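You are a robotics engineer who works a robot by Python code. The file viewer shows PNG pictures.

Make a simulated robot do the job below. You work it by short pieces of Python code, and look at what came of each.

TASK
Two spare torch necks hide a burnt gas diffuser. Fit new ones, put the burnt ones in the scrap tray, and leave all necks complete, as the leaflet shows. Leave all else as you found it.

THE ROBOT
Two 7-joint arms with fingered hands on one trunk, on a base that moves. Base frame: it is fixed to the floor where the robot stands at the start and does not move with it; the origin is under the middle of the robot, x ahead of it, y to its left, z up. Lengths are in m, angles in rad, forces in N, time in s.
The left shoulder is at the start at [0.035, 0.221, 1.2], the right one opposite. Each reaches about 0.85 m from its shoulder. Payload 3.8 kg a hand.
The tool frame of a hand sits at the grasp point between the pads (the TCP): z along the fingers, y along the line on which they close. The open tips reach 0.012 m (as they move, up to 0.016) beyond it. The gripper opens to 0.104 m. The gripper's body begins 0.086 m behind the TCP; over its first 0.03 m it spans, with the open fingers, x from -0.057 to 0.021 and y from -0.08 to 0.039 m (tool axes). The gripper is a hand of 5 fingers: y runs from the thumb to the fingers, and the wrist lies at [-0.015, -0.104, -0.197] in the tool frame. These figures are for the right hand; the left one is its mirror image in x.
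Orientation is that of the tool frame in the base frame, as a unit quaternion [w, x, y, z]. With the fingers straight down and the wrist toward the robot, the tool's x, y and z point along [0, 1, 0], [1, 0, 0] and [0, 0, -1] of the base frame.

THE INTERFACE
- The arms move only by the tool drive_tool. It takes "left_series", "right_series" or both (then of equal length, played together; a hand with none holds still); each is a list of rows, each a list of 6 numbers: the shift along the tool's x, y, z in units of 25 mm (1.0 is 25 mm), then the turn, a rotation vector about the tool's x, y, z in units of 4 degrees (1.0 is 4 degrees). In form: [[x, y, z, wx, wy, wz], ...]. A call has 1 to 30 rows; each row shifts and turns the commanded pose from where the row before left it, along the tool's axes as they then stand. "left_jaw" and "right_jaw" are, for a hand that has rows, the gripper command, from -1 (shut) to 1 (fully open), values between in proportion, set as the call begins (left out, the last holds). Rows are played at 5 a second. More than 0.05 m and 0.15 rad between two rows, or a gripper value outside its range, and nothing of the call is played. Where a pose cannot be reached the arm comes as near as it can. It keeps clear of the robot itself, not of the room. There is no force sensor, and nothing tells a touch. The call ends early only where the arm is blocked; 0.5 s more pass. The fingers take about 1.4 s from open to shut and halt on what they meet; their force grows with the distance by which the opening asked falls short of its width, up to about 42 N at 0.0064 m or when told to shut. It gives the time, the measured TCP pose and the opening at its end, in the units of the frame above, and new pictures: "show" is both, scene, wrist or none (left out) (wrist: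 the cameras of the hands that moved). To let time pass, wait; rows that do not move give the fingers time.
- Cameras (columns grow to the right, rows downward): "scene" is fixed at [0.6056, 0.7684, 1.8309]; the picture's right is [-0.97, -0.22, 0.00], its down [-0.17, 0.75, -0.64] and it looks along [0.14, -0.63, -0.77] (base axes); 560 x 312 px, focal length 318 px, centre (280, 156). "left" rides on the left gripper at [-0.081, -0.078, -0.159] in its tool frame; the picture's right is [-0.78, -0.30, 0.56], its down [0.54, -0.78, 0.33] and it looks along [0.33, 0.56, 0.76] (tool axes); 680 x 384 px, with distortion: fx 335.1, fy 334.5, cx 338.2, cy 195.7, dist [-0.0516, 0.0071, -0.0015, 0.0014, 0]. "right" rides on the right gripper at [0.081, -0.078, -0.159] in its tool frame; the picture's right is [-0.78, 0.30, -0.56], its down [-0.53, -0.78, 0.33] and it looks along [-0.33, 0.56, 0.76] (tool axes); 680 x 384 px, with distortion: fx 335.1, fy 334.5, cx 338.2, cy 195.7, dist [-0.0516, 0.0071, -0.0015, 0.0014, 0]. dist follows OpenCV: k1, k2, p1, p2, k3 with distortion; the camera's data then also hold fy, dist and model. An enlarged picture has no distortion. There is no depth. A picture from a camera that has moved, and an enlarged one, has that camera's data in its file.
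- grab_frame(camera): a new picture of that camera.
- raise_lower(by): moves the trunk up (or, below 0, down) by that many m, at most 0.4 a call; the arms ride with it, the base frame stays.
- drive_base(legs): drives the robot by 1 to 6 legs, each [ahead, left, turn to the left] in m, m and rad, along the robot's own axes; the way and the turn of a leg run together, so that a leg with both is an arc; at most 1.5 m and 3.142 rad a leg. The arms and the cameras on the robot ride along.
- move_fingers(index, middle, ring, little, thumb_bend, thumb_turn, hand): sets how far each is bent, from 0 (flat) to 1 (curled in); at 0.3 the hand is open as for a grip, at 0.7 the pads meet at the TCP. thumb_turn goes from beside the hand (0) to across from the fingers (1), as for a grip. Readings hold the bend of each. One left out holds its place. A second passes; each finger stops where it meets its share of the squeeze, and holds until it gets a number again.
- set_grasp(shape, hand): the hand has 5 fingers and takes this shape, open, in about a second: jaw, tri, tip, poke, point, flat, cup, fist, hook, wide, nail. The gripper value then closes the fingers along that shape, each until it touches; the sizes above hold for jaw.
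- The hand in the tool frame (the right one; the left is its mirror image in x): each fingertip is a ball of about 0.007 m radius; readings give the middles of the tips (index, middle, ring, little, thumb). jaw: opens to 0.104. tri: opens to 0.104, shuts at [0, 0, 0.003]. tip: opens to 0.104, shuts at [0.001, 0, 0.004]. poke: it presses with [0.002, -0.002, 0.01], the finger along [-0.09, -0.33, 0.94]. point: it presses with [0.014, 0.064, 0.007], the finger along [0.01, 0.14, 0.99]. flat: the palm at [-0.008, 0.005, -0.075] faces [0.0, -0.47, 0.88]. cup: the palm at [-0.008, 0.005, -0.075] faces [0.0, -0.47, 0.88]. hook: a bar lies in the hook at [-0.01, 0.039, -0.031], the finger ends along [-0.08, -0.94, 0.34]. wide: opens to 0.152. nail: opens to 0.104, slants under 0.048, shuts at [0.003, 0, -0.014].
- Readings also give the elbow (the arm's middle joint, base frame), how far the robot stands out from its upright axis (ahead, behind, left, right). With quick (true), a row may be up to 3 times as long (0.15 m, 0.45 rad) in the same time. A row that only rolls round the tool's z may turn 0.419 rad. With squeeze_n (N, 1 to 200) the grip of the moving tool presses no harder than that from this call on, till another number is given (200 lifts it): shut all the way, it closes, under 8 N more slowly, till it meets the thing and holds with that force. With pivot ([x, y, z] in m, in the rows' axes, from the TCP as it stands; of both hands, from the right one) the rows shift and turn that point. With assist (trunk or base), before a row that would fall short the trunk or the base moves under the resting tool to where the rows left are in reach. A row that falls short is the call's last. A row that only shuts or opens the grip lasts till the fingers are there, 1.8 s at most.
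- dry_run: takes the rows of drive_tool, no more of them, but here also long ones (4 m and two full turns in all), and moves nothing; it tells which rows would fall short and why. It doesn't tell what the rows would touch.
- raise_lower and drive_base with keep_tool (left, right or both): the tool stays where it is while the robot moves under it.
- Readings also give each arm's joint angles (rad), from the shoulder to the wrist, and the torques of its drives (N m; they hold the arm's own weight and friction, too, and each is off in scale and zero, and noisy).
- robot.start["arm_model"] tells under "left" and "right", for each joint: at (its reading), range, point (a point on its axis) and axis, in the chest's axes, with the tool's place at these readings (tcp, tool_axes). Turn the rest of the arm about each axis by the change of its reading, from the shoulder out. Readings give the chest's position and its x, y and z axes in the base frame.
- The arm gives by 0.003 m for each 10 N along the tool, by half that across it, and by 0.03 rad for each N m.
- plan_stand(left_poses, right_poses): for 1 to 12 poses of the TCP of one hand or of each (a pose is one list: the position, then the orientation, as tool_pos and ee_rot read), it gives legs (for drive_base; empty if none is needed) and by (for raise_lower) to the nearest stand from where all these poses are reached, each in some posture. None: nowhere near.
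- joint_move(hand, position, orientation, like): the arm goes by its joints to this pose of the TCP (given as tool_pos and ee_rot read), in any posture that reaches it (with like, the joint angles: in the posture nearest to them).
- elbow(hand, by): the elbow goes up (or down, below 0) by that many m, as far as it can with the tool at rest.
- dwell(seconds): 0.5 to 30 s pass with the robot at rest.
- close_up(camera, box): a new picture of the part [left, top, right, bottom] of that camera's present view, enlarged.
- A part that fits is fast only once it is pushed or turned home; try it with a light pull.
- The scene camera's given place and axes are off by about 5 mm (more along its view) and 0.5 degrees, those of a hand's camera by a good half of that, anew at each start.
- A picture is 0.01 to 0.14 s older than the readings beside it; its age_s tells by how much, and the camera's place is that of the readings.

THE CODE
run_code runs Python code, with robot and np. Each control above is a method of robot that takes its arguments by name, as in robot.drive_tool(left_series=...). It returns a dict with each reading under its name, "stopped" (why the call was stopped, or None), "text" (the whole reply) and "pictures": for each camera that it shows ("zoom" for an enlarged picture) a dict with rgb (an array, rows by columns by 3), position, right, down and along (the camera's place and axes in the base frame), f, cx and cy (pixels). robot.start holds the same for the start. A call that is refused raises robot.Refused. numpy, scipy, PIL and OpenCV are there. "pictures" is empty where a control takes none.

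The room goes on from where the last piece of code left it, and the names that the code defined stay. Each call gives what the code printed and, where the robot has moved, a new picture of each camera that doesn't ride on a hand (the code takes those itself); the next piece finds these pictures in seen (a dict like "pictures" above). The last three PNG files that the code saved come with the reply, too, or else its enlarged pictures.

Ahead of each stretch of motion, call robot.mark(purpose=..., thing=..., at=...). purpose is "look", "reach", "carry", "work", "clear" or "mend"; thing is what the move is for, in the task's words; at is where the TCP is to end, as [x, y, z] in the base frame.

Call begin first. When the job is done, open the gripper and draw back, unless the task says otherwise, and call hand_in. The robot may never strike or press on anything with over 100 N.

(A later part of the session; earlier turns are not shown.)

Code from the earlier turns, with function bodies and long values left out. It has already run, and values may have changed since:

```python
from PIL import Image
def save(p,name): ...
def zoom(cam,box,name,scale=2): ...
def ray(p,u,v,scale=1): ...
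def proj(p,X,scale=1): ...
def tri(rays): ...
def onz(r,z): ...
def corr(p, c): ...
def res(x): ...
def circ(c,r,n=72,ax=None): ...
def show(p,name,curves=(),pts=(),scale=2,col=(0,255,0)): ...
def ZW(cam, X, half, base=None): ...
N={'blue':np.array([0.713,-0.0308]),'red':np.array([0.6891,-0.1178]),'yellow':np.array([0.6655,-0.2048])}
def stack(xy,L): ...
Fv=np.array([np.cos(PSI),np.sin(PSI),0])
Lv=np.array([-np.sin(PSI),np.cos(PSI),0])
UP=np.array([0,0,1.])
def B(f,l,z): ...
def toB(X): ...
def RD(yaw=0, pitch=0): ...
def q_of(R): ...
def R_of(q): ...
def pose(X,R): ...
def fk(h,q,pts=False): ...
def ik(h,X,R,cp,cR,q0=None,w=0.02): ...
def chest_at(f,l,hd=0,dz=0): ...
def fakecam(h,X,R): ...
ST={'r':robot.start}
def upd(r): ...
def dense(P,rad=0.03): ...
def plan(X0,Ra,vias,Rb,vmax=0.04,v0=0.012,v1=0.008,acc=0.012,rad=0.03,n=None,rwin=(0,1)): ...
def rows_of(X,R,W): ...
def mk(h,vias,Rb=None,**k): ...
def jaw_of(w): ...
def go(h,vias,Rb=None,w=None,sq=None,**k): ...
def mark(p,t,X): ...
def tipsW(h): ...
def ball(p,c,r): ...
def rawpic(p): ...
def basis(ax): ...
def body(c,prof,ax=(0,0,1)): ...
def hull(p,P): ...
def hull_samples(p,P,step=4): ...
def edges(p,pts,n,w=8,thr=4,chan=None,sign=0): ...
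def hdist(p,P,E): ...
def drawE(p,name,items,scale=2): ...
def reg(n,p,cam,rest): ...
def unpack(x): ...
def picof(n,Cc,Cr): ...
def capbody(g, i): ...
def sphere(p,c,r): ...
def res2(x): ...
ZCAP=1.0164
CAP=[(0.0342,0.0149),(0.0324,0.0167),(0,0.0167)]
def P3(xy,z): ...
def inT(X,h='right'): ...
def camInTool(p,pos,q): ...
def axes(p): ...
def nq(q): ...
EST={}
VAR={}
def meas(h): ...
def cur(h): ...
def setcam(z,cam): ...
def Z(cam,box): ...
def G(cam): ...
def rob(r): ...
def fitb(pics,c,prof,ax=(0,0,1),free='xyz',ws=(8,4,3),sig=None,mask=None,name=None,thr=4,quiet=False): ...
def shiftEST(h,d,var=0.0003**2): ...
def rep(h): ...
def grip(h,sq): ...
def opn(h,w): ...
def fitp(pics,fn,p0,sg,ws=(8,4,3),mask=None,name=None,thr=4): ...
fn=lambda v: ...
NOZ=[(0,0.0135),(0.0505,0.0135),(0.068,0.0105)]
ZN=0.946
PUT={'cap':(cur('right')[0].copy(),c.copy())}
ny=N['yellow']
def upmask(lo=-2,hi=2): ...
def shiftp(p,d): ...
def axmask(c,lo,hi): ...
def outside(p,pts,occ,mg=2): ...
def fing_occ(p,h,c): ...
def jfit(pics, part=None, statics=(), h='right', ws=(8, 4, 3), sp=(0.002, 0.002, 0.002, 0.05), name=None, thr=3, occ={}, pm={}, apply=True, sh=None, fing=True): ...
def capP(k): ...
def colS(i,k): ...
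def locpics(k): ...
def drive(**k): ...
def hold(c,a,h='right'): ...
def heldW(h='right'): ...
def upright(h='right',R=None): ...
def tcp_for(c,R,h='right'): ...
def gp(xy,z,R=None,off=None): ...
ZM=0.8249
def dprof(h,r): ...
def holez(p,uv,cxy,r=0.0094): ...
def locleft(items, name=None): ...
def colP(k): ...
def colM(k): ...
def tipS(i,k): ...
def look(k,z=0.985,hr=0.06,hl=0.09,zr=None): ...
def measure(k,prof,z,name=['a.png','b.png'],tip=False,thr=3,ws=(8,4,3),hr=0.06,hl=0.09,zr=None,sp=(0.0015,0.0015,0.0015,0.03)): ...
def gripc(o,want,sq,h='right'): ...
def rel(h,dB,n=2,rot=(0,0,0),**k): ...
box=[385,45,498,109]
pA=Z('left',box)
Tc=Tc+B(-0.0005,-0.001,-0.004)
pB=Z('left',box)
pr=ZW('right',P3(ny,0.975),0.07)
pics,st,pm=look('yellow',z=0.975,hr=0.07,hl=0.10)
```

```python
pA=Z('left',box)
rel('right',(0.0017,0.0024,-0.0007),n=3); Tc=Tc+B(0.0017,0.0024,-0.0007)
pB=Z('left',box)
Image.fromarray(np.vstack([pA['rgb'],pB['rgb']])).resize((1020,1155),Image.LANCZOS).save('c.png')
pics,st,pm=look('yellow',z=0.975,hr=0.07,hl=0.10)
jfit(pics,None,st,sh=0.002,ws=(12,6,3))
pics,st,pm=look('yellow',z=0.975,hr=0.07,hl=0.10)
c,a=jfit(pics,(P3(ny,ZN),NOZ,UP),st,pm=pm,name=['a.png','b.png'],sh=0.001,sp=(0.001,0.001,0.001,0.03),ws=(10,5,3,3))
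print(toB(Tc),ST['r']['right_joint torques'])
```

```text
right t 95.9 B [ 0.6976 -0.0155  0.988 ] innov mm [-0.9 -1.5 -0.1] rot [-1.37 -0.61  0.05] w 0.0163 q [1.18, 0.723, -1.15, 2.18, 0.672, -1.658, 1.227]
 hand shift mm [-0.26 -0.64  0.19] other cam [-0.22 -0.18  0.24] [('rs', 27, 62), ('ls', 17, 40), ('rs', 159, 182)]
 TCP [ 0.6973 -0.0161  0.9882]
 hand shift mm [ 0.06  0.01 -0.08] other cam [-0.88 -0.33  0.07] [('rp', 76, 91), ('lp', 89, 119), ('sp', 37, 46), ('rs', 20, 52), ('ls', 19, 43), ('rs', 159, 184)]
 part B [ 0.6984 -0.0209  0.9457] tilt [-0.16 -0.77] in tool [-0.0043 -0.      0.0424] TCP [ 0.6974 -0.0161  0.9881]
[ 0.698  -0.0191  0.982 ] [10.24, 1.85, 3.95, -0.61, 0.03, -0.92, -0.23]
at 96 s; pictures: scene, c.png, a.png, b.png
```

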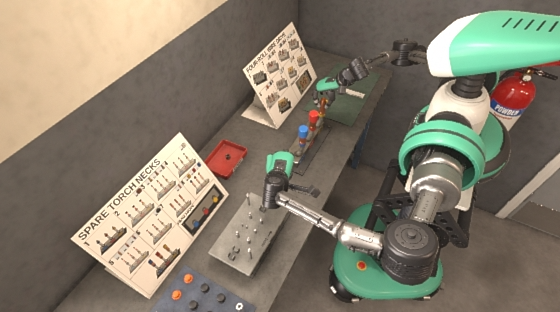

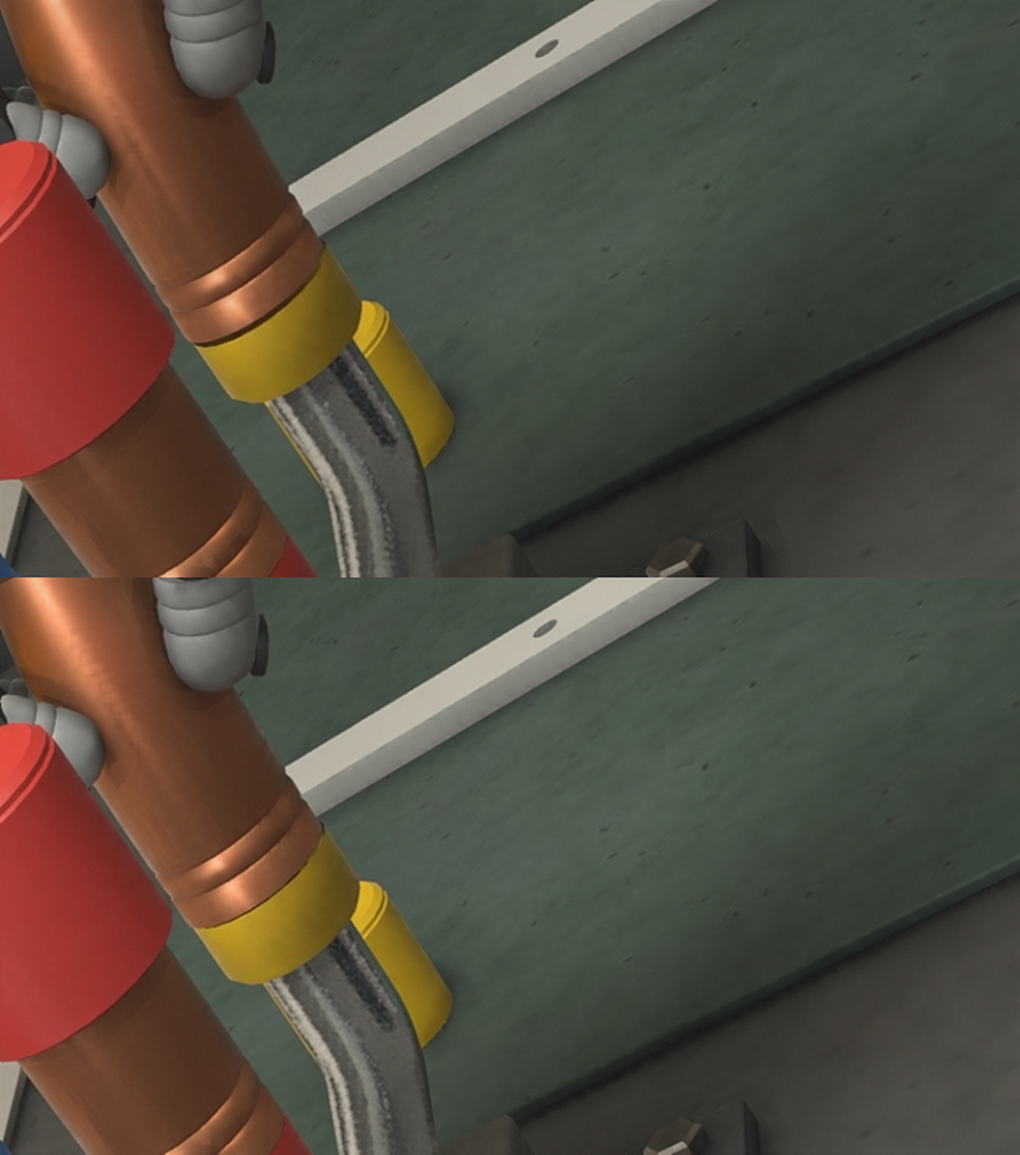

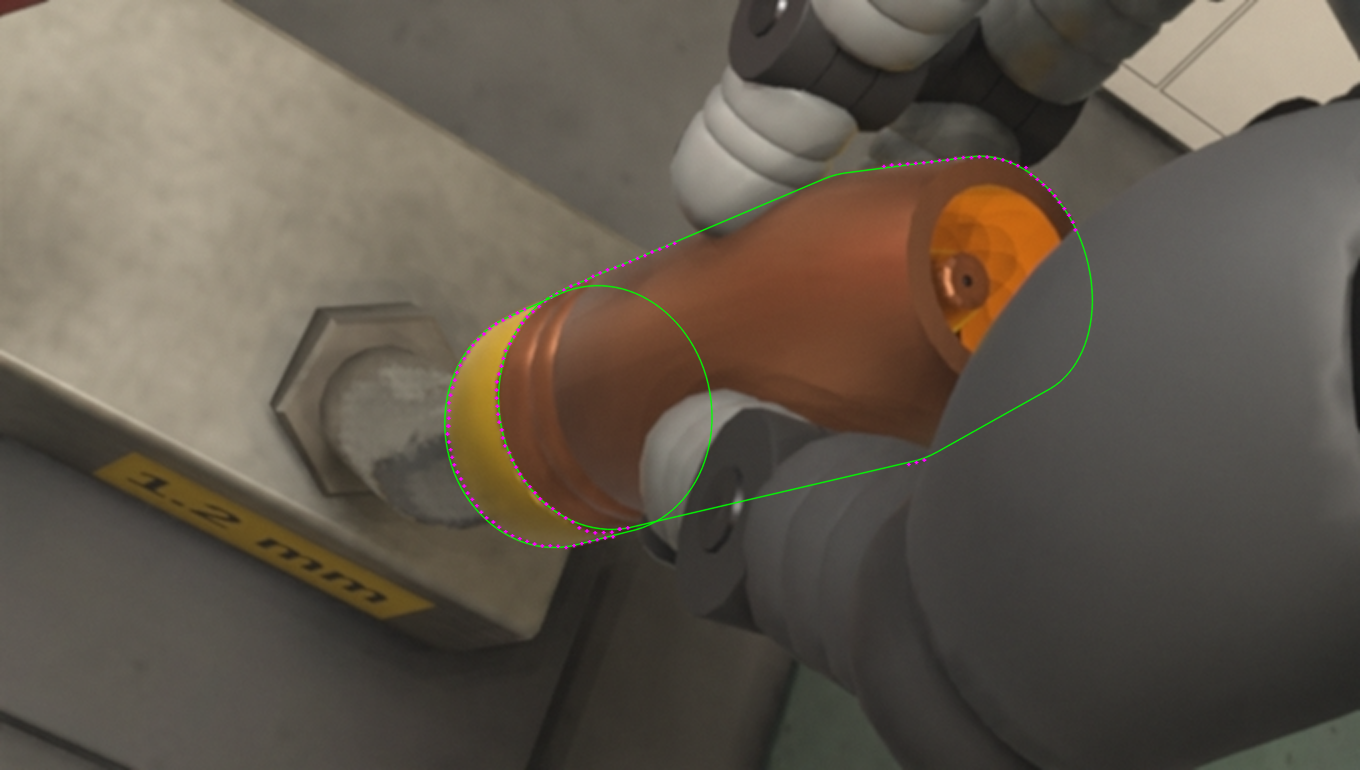

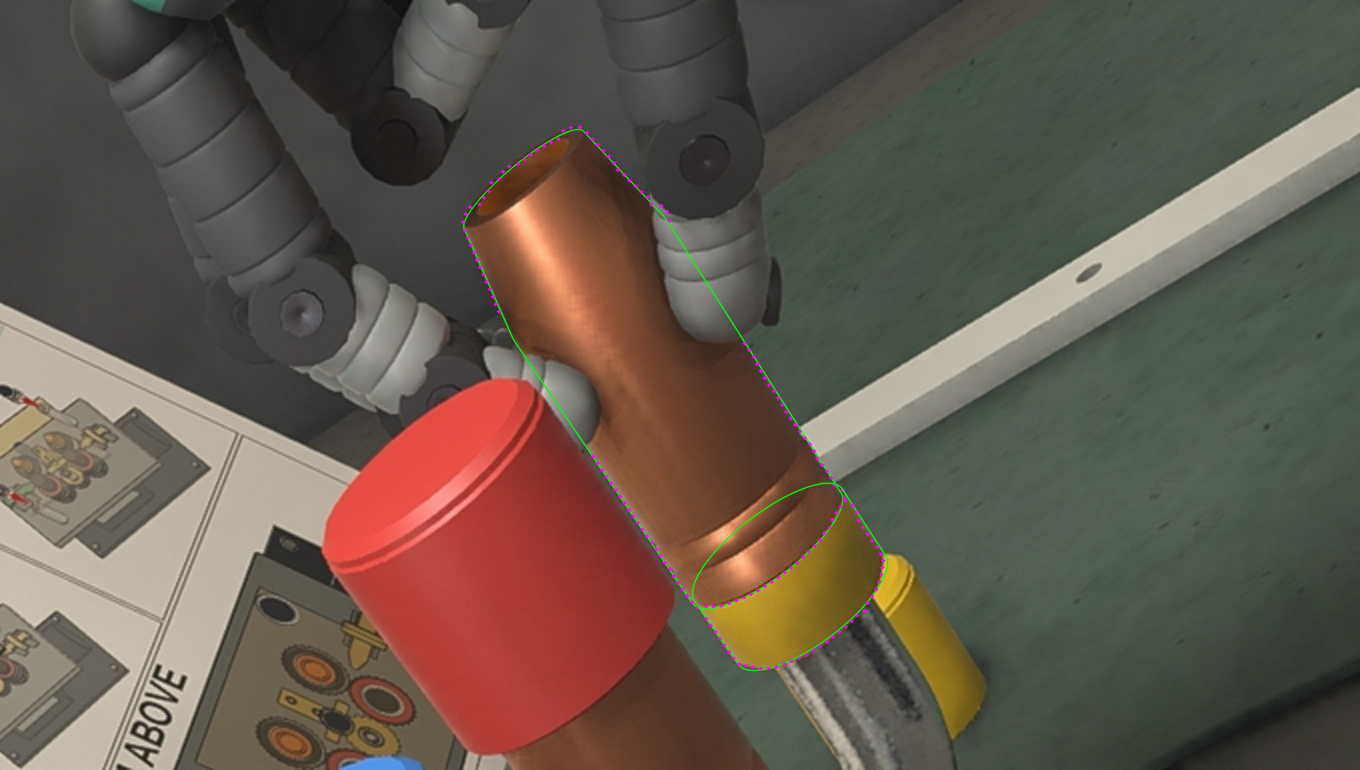

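```python
EST['right']=(Tc.copy(),cur('right')[1]); VAR['right']=0.001**2
pA=Z('left',box)
rel('right',(0,0.0003,0.010),n=4); Tc=Tc+B(0,0.0003,0.010)
pB=Z('left',box)
Image.fromarray(np.vstack([pA['rgb'],pB['rgb']])).resize((1020,1155),Image.LANCZOS).save('c.png')
pics,st,pm=look('yellow',z=0.975,hr=0.07,hl=0.10)
jfit(pics,None,st,sh=0.002,ws=(12,6,3))
pics,st,pm=look('yellow',z=0.975,hr=0.07,hl=0.10)
c,a=jfit(pics,(P3(ny,ZN),NOZ,UP),st,pm=pm,name=['a.png'],sh=0.001,sp=(0.001,0.001,0.001,0.03),ws=(10,5,3,3))
print(toB(Tc),ST['r']['right_joint torques'])
```

```text
right t 97.2 B [ 0.6981 -0.0174  0.9907] innov mm [ 0.1  1.8 -1.7] rot [-0.74 -0.85  0.02] w 0.0156 q [1.183, 0.719, -1.143, 2.178, 0.684, -1.669, 1.22]
 hand shift mm [-0.38  0.66 -0.78] other cam [-0.   -0.03  0.09] [('rs', 20, 64), ('ls', 32, 47), ('rs', 160, 183)]
 TCP [ 0.6977 -0.0168  0.9899]
 hand shift mm [ 0.05 -0.   -0.12] other cam [ 0.12 -0.04  0.16] [('rp', 73, 91), ('lp', 97, 119), ('sp', 41, 49), ('rs', 17, 51), ('ls', 27, 44), ('rs', 156, 183)]
 part B [ 0.6982 -0.0208  0.9461] tilt [ 0.47 -1.52] in tool [-0.0034 -0.0001  0.0438] TCP [ 0.6978 -0.0168  0.9898]
[ 0.698  -0.0188  0.992 ] [17.24, 1.62, 11.77, 0.44, -1.18, -0.33, -0.2]
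at 97 s; pictures: scene, c.png, a.png
```

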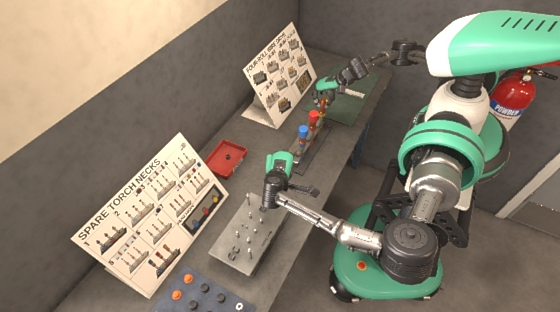

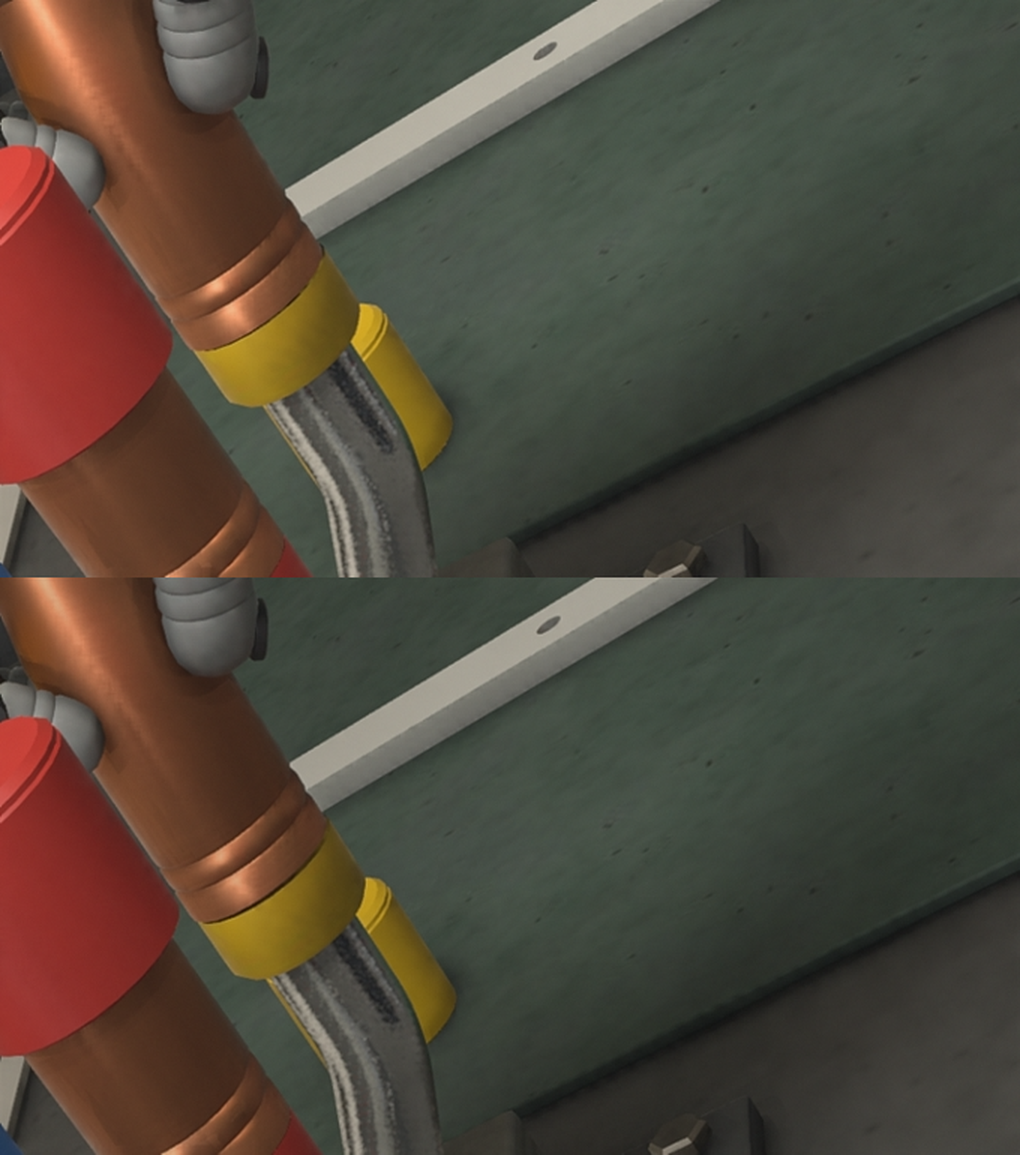

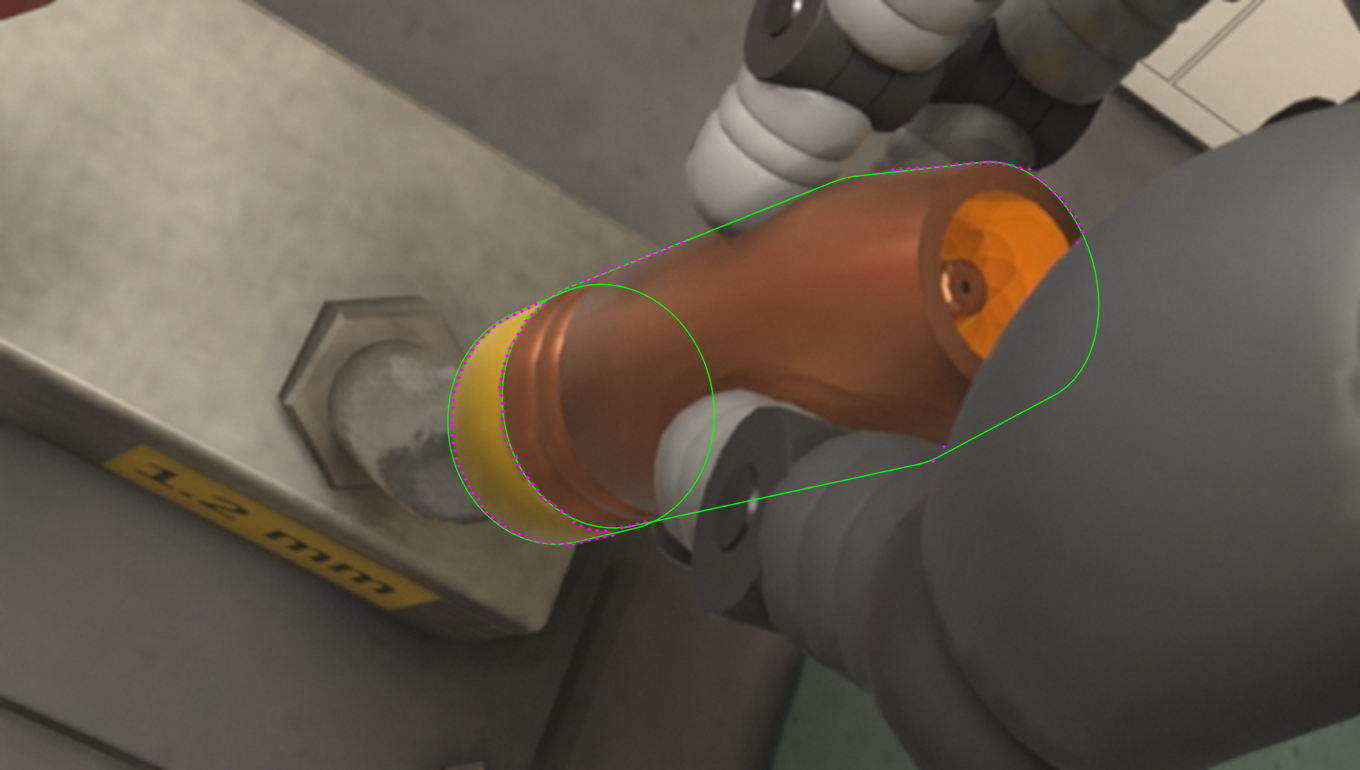

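```python
EST['right']=(Tc.copy(),cur('right')[1]); VAR['right']=0.001**2
mark('clear','nozzle on the yellow neck',P3(Tc,1.04))
opn('right',0.053)
pics,st,pm=look('yellow',z=0.975,hr=0.07,hl=0.10)
c,a=jfit(pics,(P3(ny,ZN),NOZ,UP),st,pm=pm,name=['a.png','b.png'],sh=0.001,sp=(0.001,0.001,0.001,0.03),ws=(10,5,3,3))
X,R=cur('right'); T=gp(PUT['cap'][1],ZM+0.0205,off=[-0.001,0.0003,0])
mark('reach','yellow cap',T)
go('right',[P3(X,1.055),B(0.745,-0.16,1.04),T+[0,0,0.11],T],RD(),rad=[0.025,0.06,0.04],v0=0.008,v1=0.004,acc=0.006)
pr=ZW('right',cur('right')[0]-[0,0,0.005],0.06)
c,a,_=fitb([pr],P3(PUT['cap'][1],ZM),CAP,free='xy',name=['c.png'],ws=(14,8,4,3)); print('cap in tool',inT(c))
```

```text
right t 98.9 B [ 0.6976 -0.018   0.9917] innov mm [-0.6  1.  -0.3] rot [-0.82 -0.84 -0.  ] w 0.053 q [1.187, 0.721, -1.14, 2.182, 0.686, -1.672, 1.22]
 hand shift mm [0.47 0.2  0.41] other cam [-0.02 -0.07  0.1 ] [('rp', 116, 162), ('lp', 107, 156), ('sp', 55, 66), ('rs', 18, 51), ('ls', 28, 44), ('rs', 157, 183)]
 part B [ 0.6982 -0.0206  0.9463] tilt [ 0.53 -1.66] in tool [-0.0021 -0.0005  0.0458] TCP [ 0.6981 -0.0178  0.9921]
right t 102.3 B [ 0.7477 -0.1843  0.8441] innov mm [-0.5 -0.1 -1.9] rot [-0.06  0.16 -0.21] w 0.053 q [0.838, 1.098, -1.087, 1.941, 0.632, -1.018, 0.956]
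fit c [ 0.6736 -0.3762  0.8249] B [ 0.7489 -0.1855  0.8249] tilt(f,l)deg [-0. -0.] dr 0.0 inl [(139, 167)]
cap in tool [-0.0013  0.0012  0.0192]
at 102 s; pictures: scene, a.png, b.png, c.png
```

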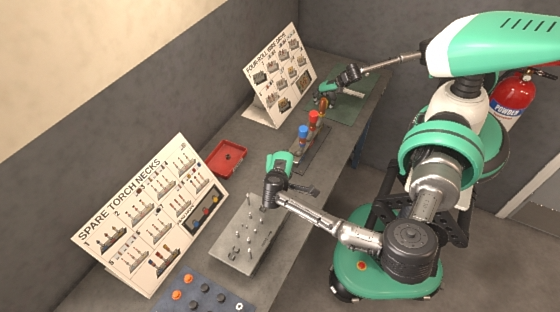

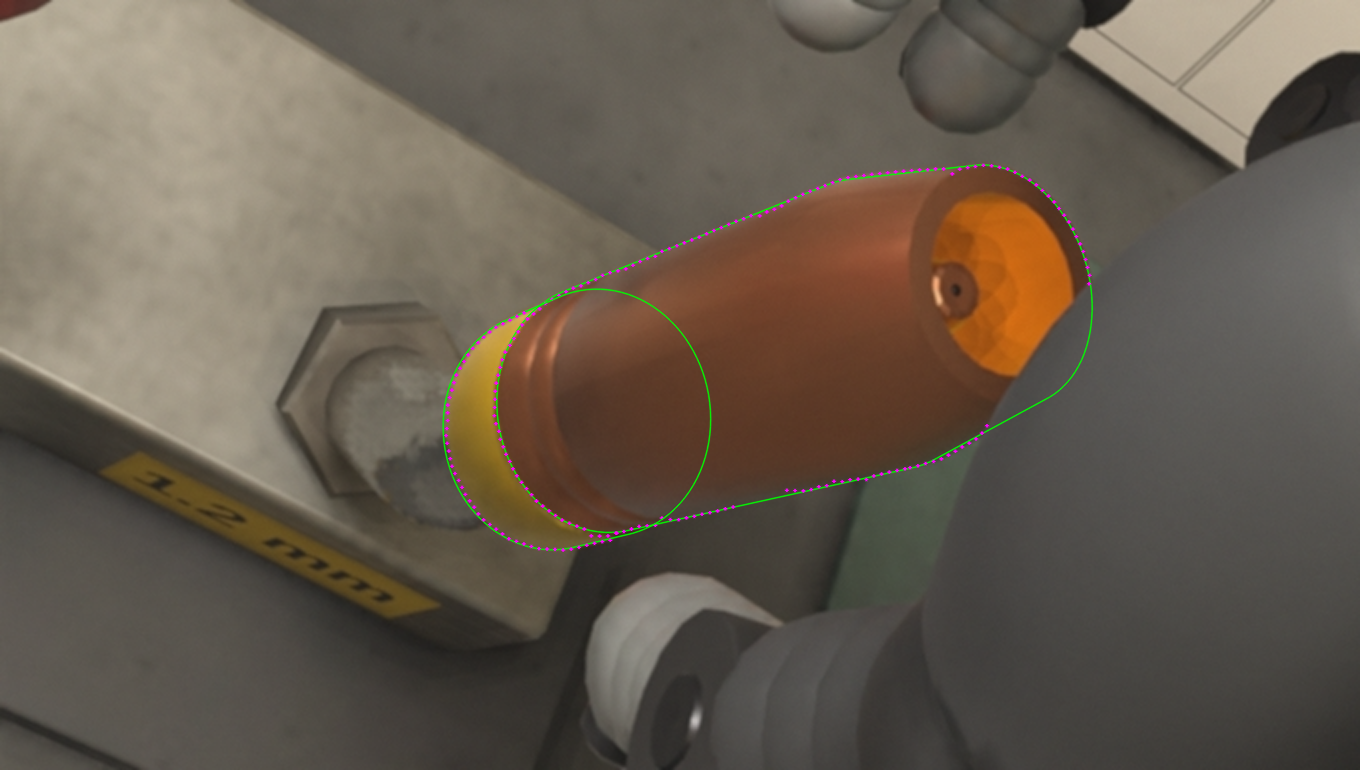

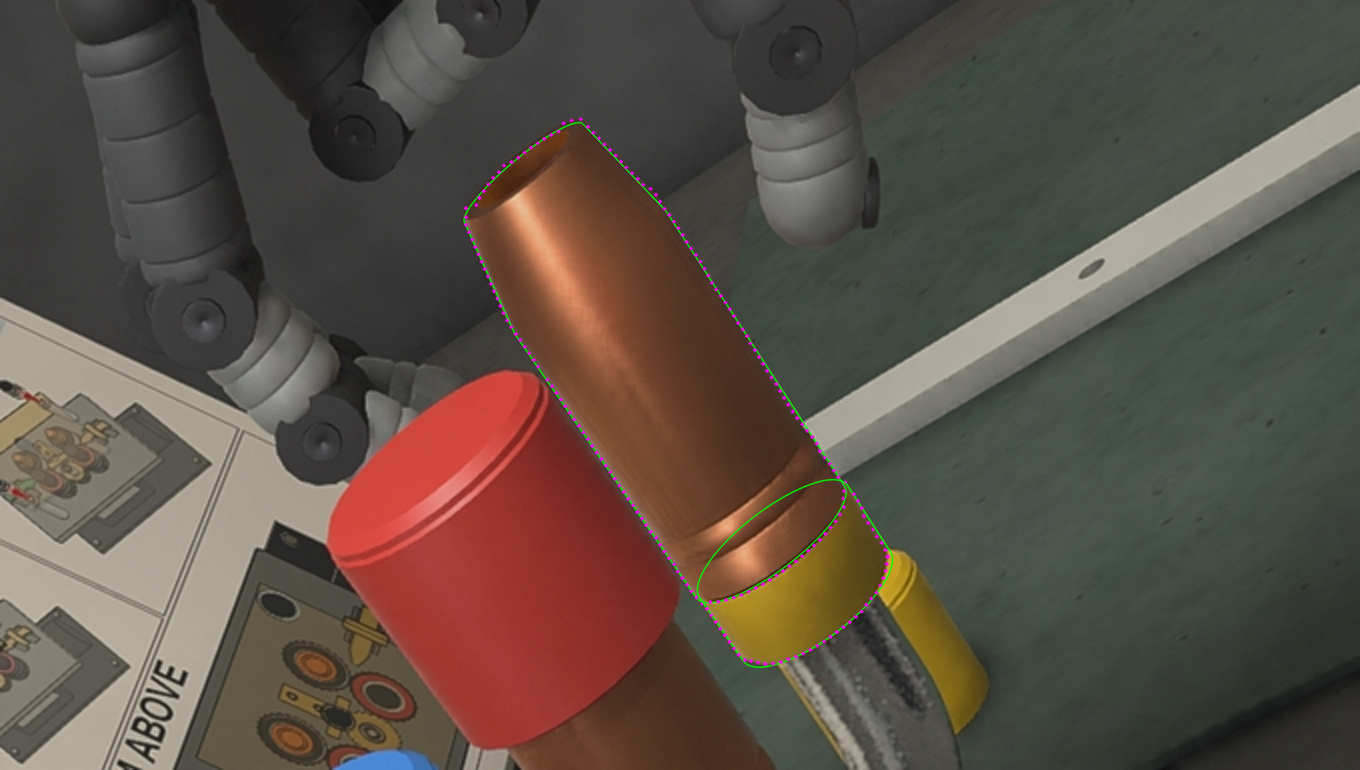

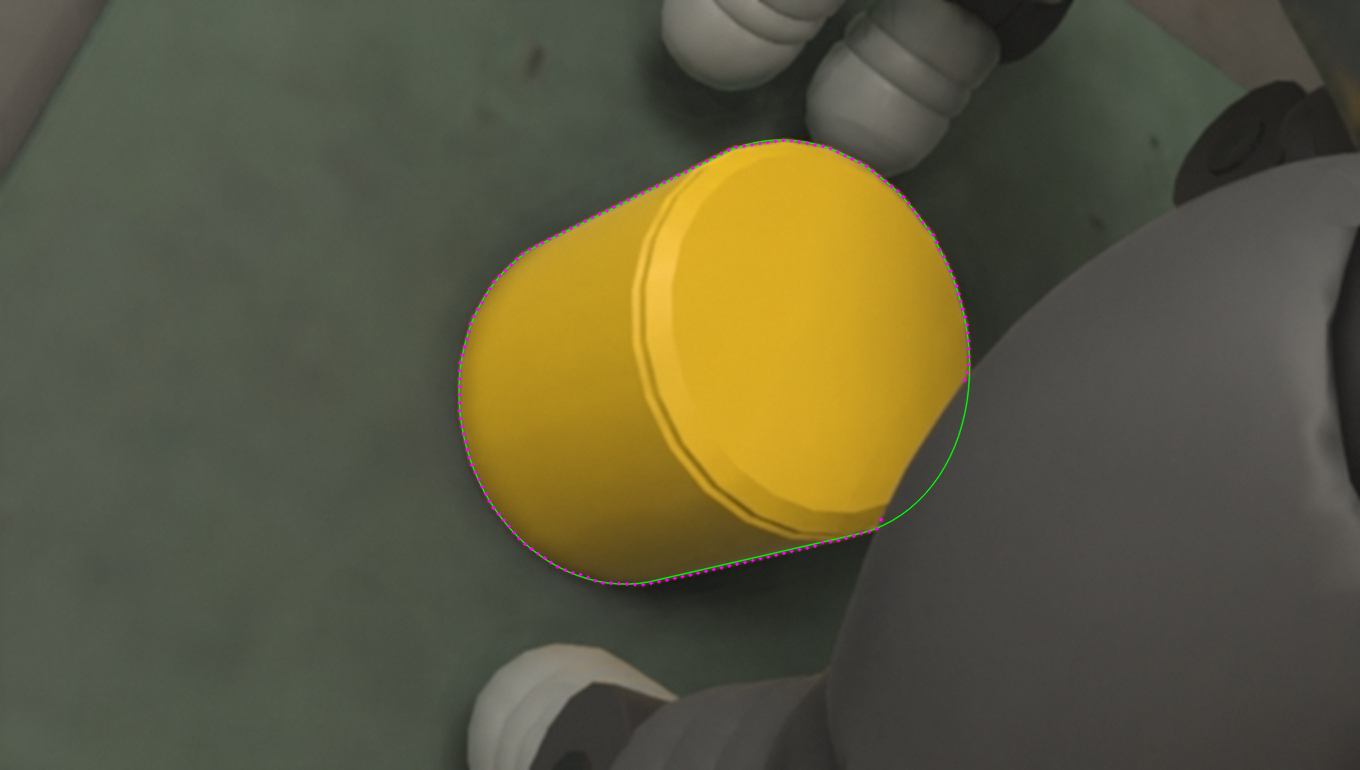

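```python
grip('right',25)
X,R=cur('right'); pr=ZW('right',X-[0,0,0.005],0.06)
c,a=jfit([pr],(c,CAP,UP),sp=(0.0015,0.0015,0.0005,0.02),sh=1e-6,apply=False); hold(c,a)
T=tcp_for(P3(ny,1.019),RD())
mark('carry','yellow cap onto its nozzle',tcp_for(P3(ny,ZCAP-0.0342),RD()))
go('right',[X+[0,0,0.17],B(0.71,-0.09,1.068),P3(T,1.065),T],RD(),rad=[0.08,0.05,0.02],v0=0.005,v1=0.003,acc=0.006)
c,a=measure('yellow',CAP,1.005,hr=0.08,hl=0.13,zr=1.0,ws=(12,6,3,3),name=['a.png','b.png'])
```

```text
right t 103.8 B [ 0.7478 -0.1843  0.8439] innov mm [ 0.2  0.1 -0.4] rot [-0.07  0.16 -0.2 ] w 0.0244 q [0.84, 1.098, -1.087, 1.939, 0.632, -1.018, 0.958]
[[0.0088, 0.0177, 0.0038], [-0.0084, 0.0188, 0.0037], [0.0003, -0.0219, 0.0029]]
 hand shift mm [ 0.  0. -0.] other cam [0. 0. 0.] [('rp', 89, 93)]
 part B [ 0.7478 -0.1867  0.825 ] tilt [0.25 0.65] in tool [-0.0024 -0.      0.0189] TCP [ 0.7478 -0.1843  0.8439]
right t 107.3 B [ 0.6981 -0.0183  1.0388] innov mm [0.2 0.1 1.3] rot [-0.15  0.17 -0.21] w 0.0205 q [1.272, 0.7, -1.059, 2.168, 0.817, -1.745, 1.19]
 hand shift mm [0.53 0.46 1.31] other cam [-0.08 -0.01 -0.07] [('rp', 64, 69), ('lp', 58, 63), ('sp', 33, 38), ('rs', 30, 50), ('ls', 27, 35), ('rs', 169, 176)]
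 part B [ 0.7    -0.0206  1.0216] tilt [ 1.25 -0.41] in tool [-0.0028  0.0014  0.0185] TCP [ 0.6986 -0.0179  1.0401]
 err mm [2.15 0.17] z 1.0216
at 107 s; pictures: scene, a.png, b.png
```

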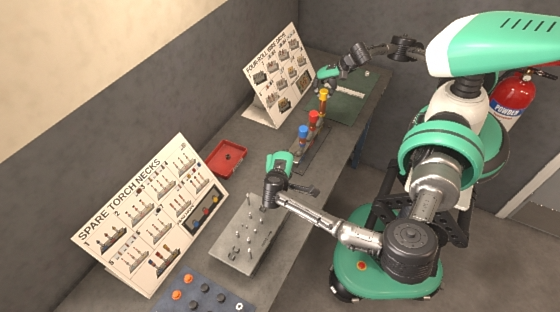

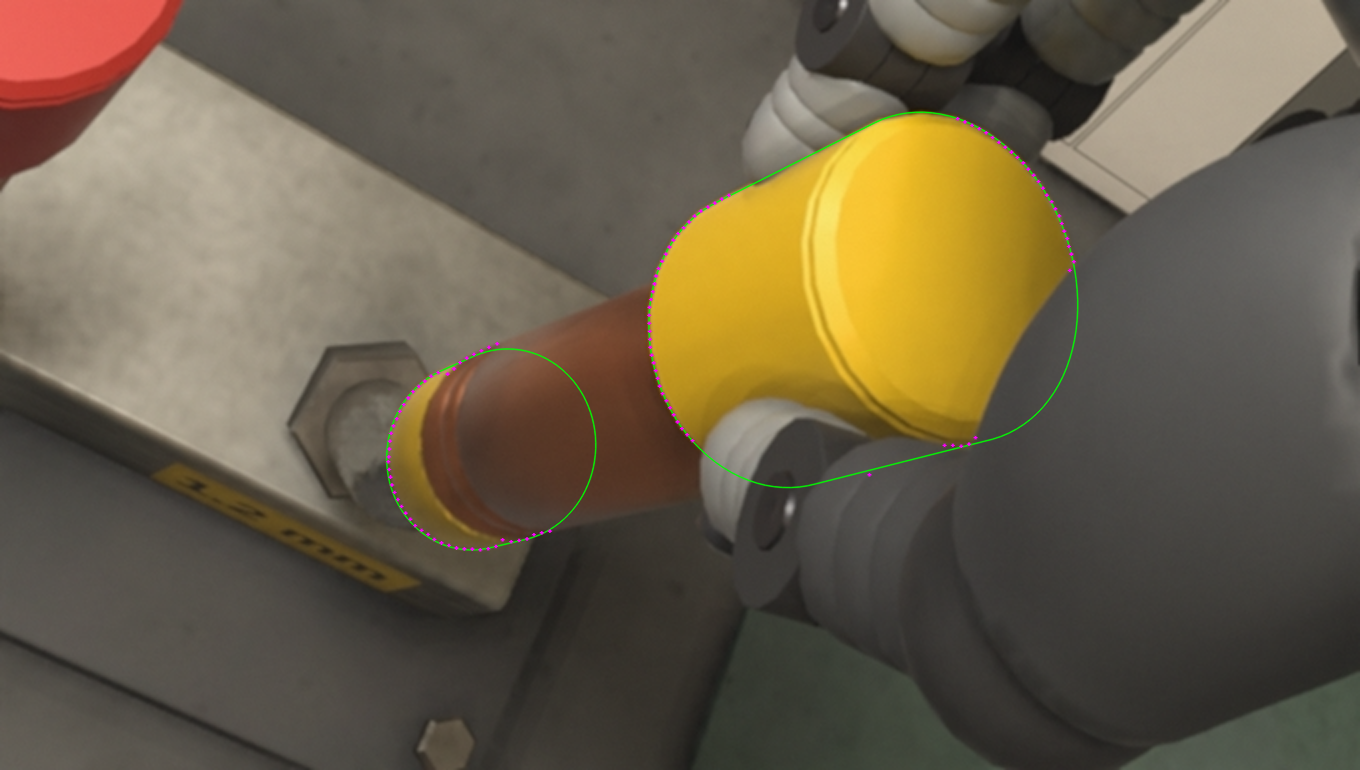

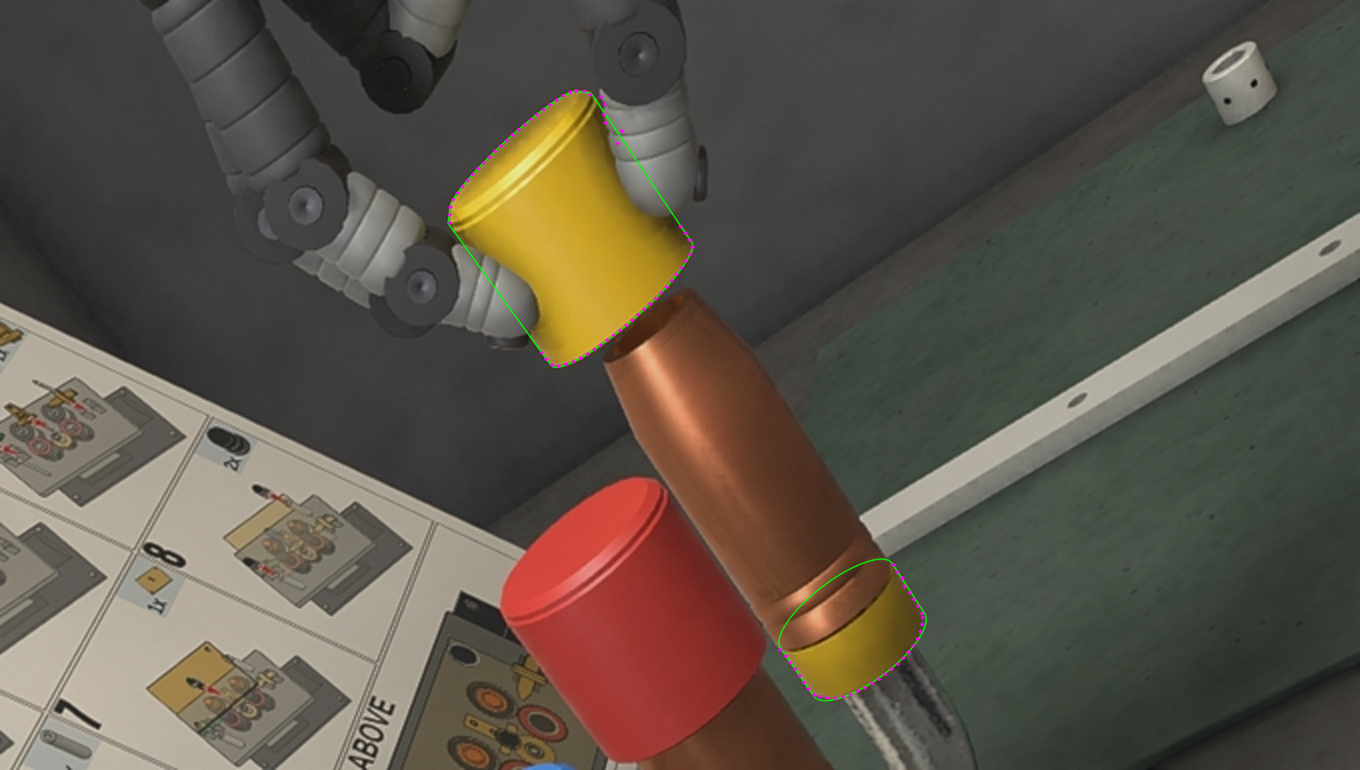

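```python
Rn=upright(R=cur('right')[1]); ax_=P3(ny,0)+B(0.0004,-0.0007,0)
T=tcp_for(ax_+[0,0,0.9875],Rn)
go('right',[tcp_for(ax_+[0,0,1.016],Rn),T],Rn,rad=0.003,vmax=0.006,v0=0.003,v1=0.003,acc=0.001,rwin=(0,0.3))
c,a=measure('yellow',CAP,0.99,hr=0.07,hl=0.11,zr=0.985,name=['a.png','b.png']); print(ST['r']['right_joint torques'])
```

```text
right t 109.1 B [ 0.6963 -0.0185  1.0055] innov mm [-0.4  0.2 -1.3] rot [-0.91 -0.29  0.07] w 0.0205 q [1.216, 0.726, -1.127, 2.189, 0.724, -1.684, 1.223]
 hand shift mm [ 0.58  0.21 -0.43] other cam [-0.21 -0.03 -0.15] [('rp', 69, 74), ('lp', 63, 70), ('sp', 30, 37), ('rs', 24, 60), ('ls', 25, 42), ('rs', 168, 182)]
 part B [ 0.6985 -0.0215  0.9866] tilt [0.44 0.02] in tool [-0.0031  0.0013  0.0185] TCP [ 0.6969 -0.0183  1.0051]
 err mm [ 0.65 -0.68] z 0.9866
[14.7, 1.41, 9.24, 1.06, -0.58, 0.42, -0.09]
at 109 s; pictures: scene, a.png, b.png
```

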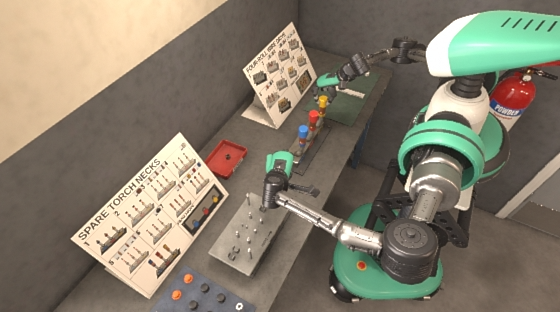

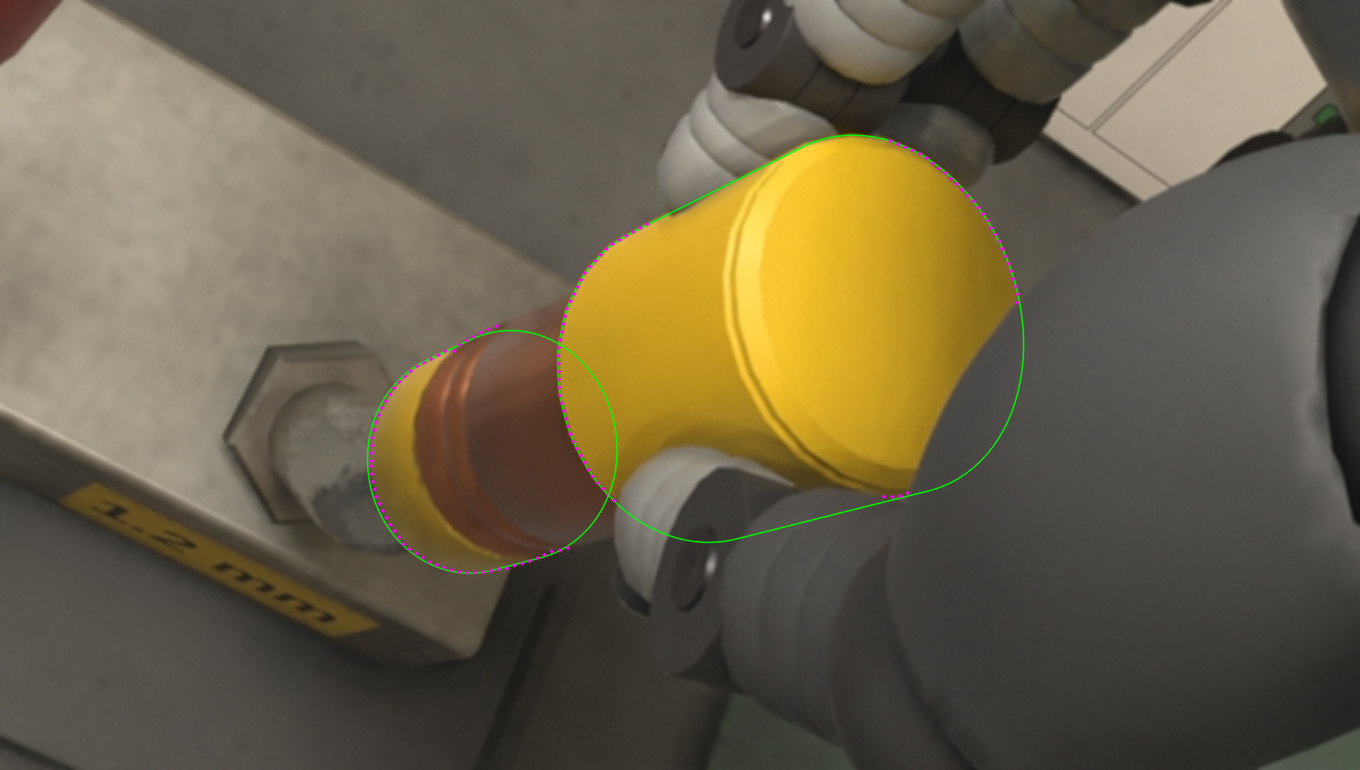

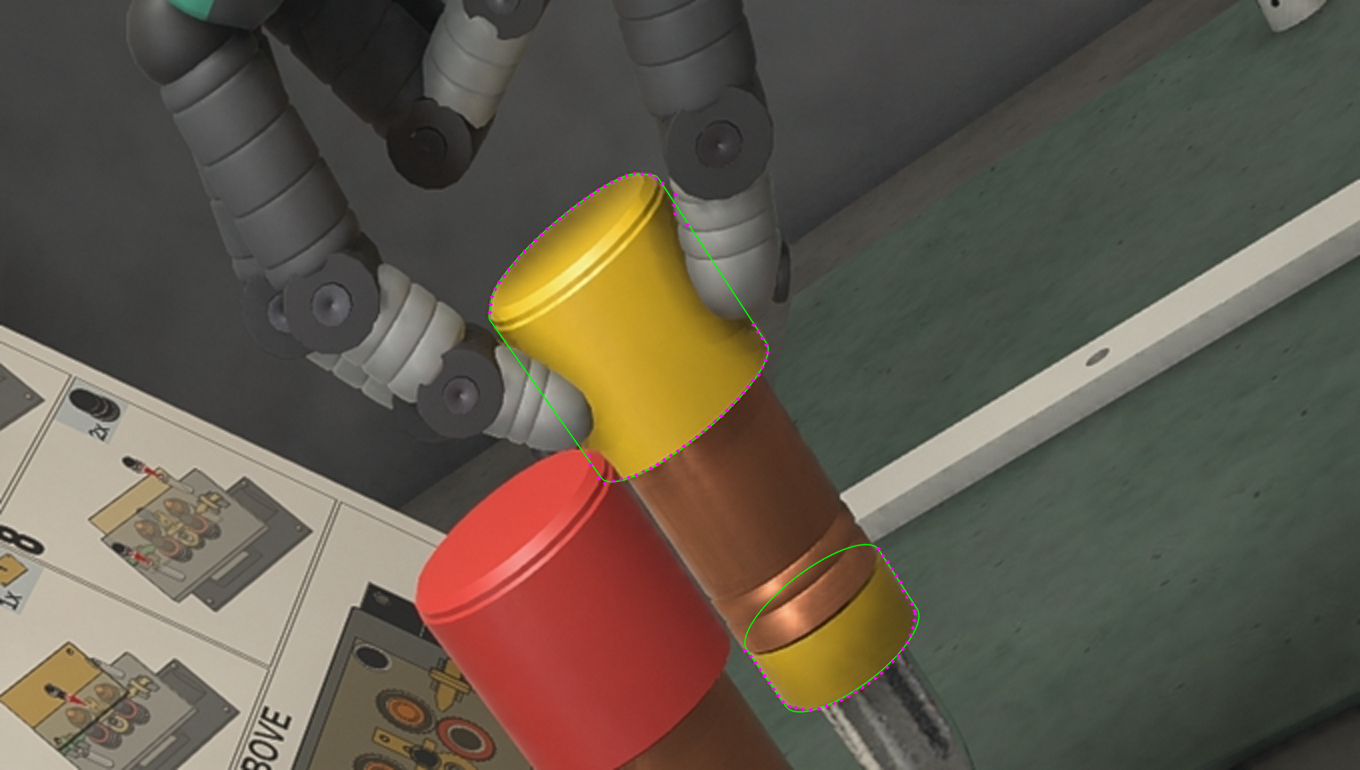

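```python
Tc=cur('right')[0]+B(-0.0005,0.0,-0.0095)
mark('work','yellow cap',Tc)
rel('right',(-0.0005,0.0,-0.0095),n=5)
def seatfit(k,prof,z,name=['a.png','b.png'],zl=0.985):
    pics,st,pm=look(k,z=zl,hr=0.07,hl=0.11)
    jfit(pics,None,st,sh=0.003,ws=(14,7,3))
    pics,st,pm=look(k,z=zl,hr=0.07,hl=0.11)
    c,a=jfit(pics,(P3(N[k],z),prof,UP),st,pm=pm,name=name,sh=0.001,sp=(0.001,0.001,0.0015,0.03),ws=(10,5,3,3))
    print(' err mm',(toB(c-P3(N[k],c[2]))*1000).round(2)[:2],'cmd',toB(Tc),ST['r']['right_joint torques']); return c,a
c,a=seatfit('yellow',CAP,ZCAP-0.0342+0.001)
```

```text
!! large deviation right [0.0004 0.0004 0.0047]
right t 110.4 B [ 0.6966 -0.0178  1.0002] innov mm [0.2 0.5 4.7] rot [-1.22 -0.1   0.09] w 0.0205 q [1.204, 0.733, -1.133, 2.192, 0.709, -1.669, 1.229]
 hand shift mm [ 0.26 -0.19  0.06] other cam [-0.31 -0.09 -0.03] [('rs', 31, 63), ('ls', 29, 42), ('rs', 166, 182)]
 TCP [ 0.6969 -0.018   1.0003]
 hand shift mm [-0.03  0.    0.1 ] other cam [-0.38 -0.07 -0.19] [('rp', 64, 71), ('lp', 60, 69), ('sp', 25, 36), ('rs', 26, 63), ('ls', 29, 42), ('rs', 168, 183)]
 part B [ 0.6986 -0.0214  0.9828] tilt [ 0.08 -0.61] in tool [-0.0034  0.0014  0.0176] TCP [ 0.6969 -0.018   1.0004]
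 err mm [ 0.72 -0.63] cmd [ 0.6964 -0.0183  0.9956] [9.7, 2.38, 4.53, 0.31, 0.21, -0.86, -0.27]
at 110 s; pictures: scene, a.png, b.png
```

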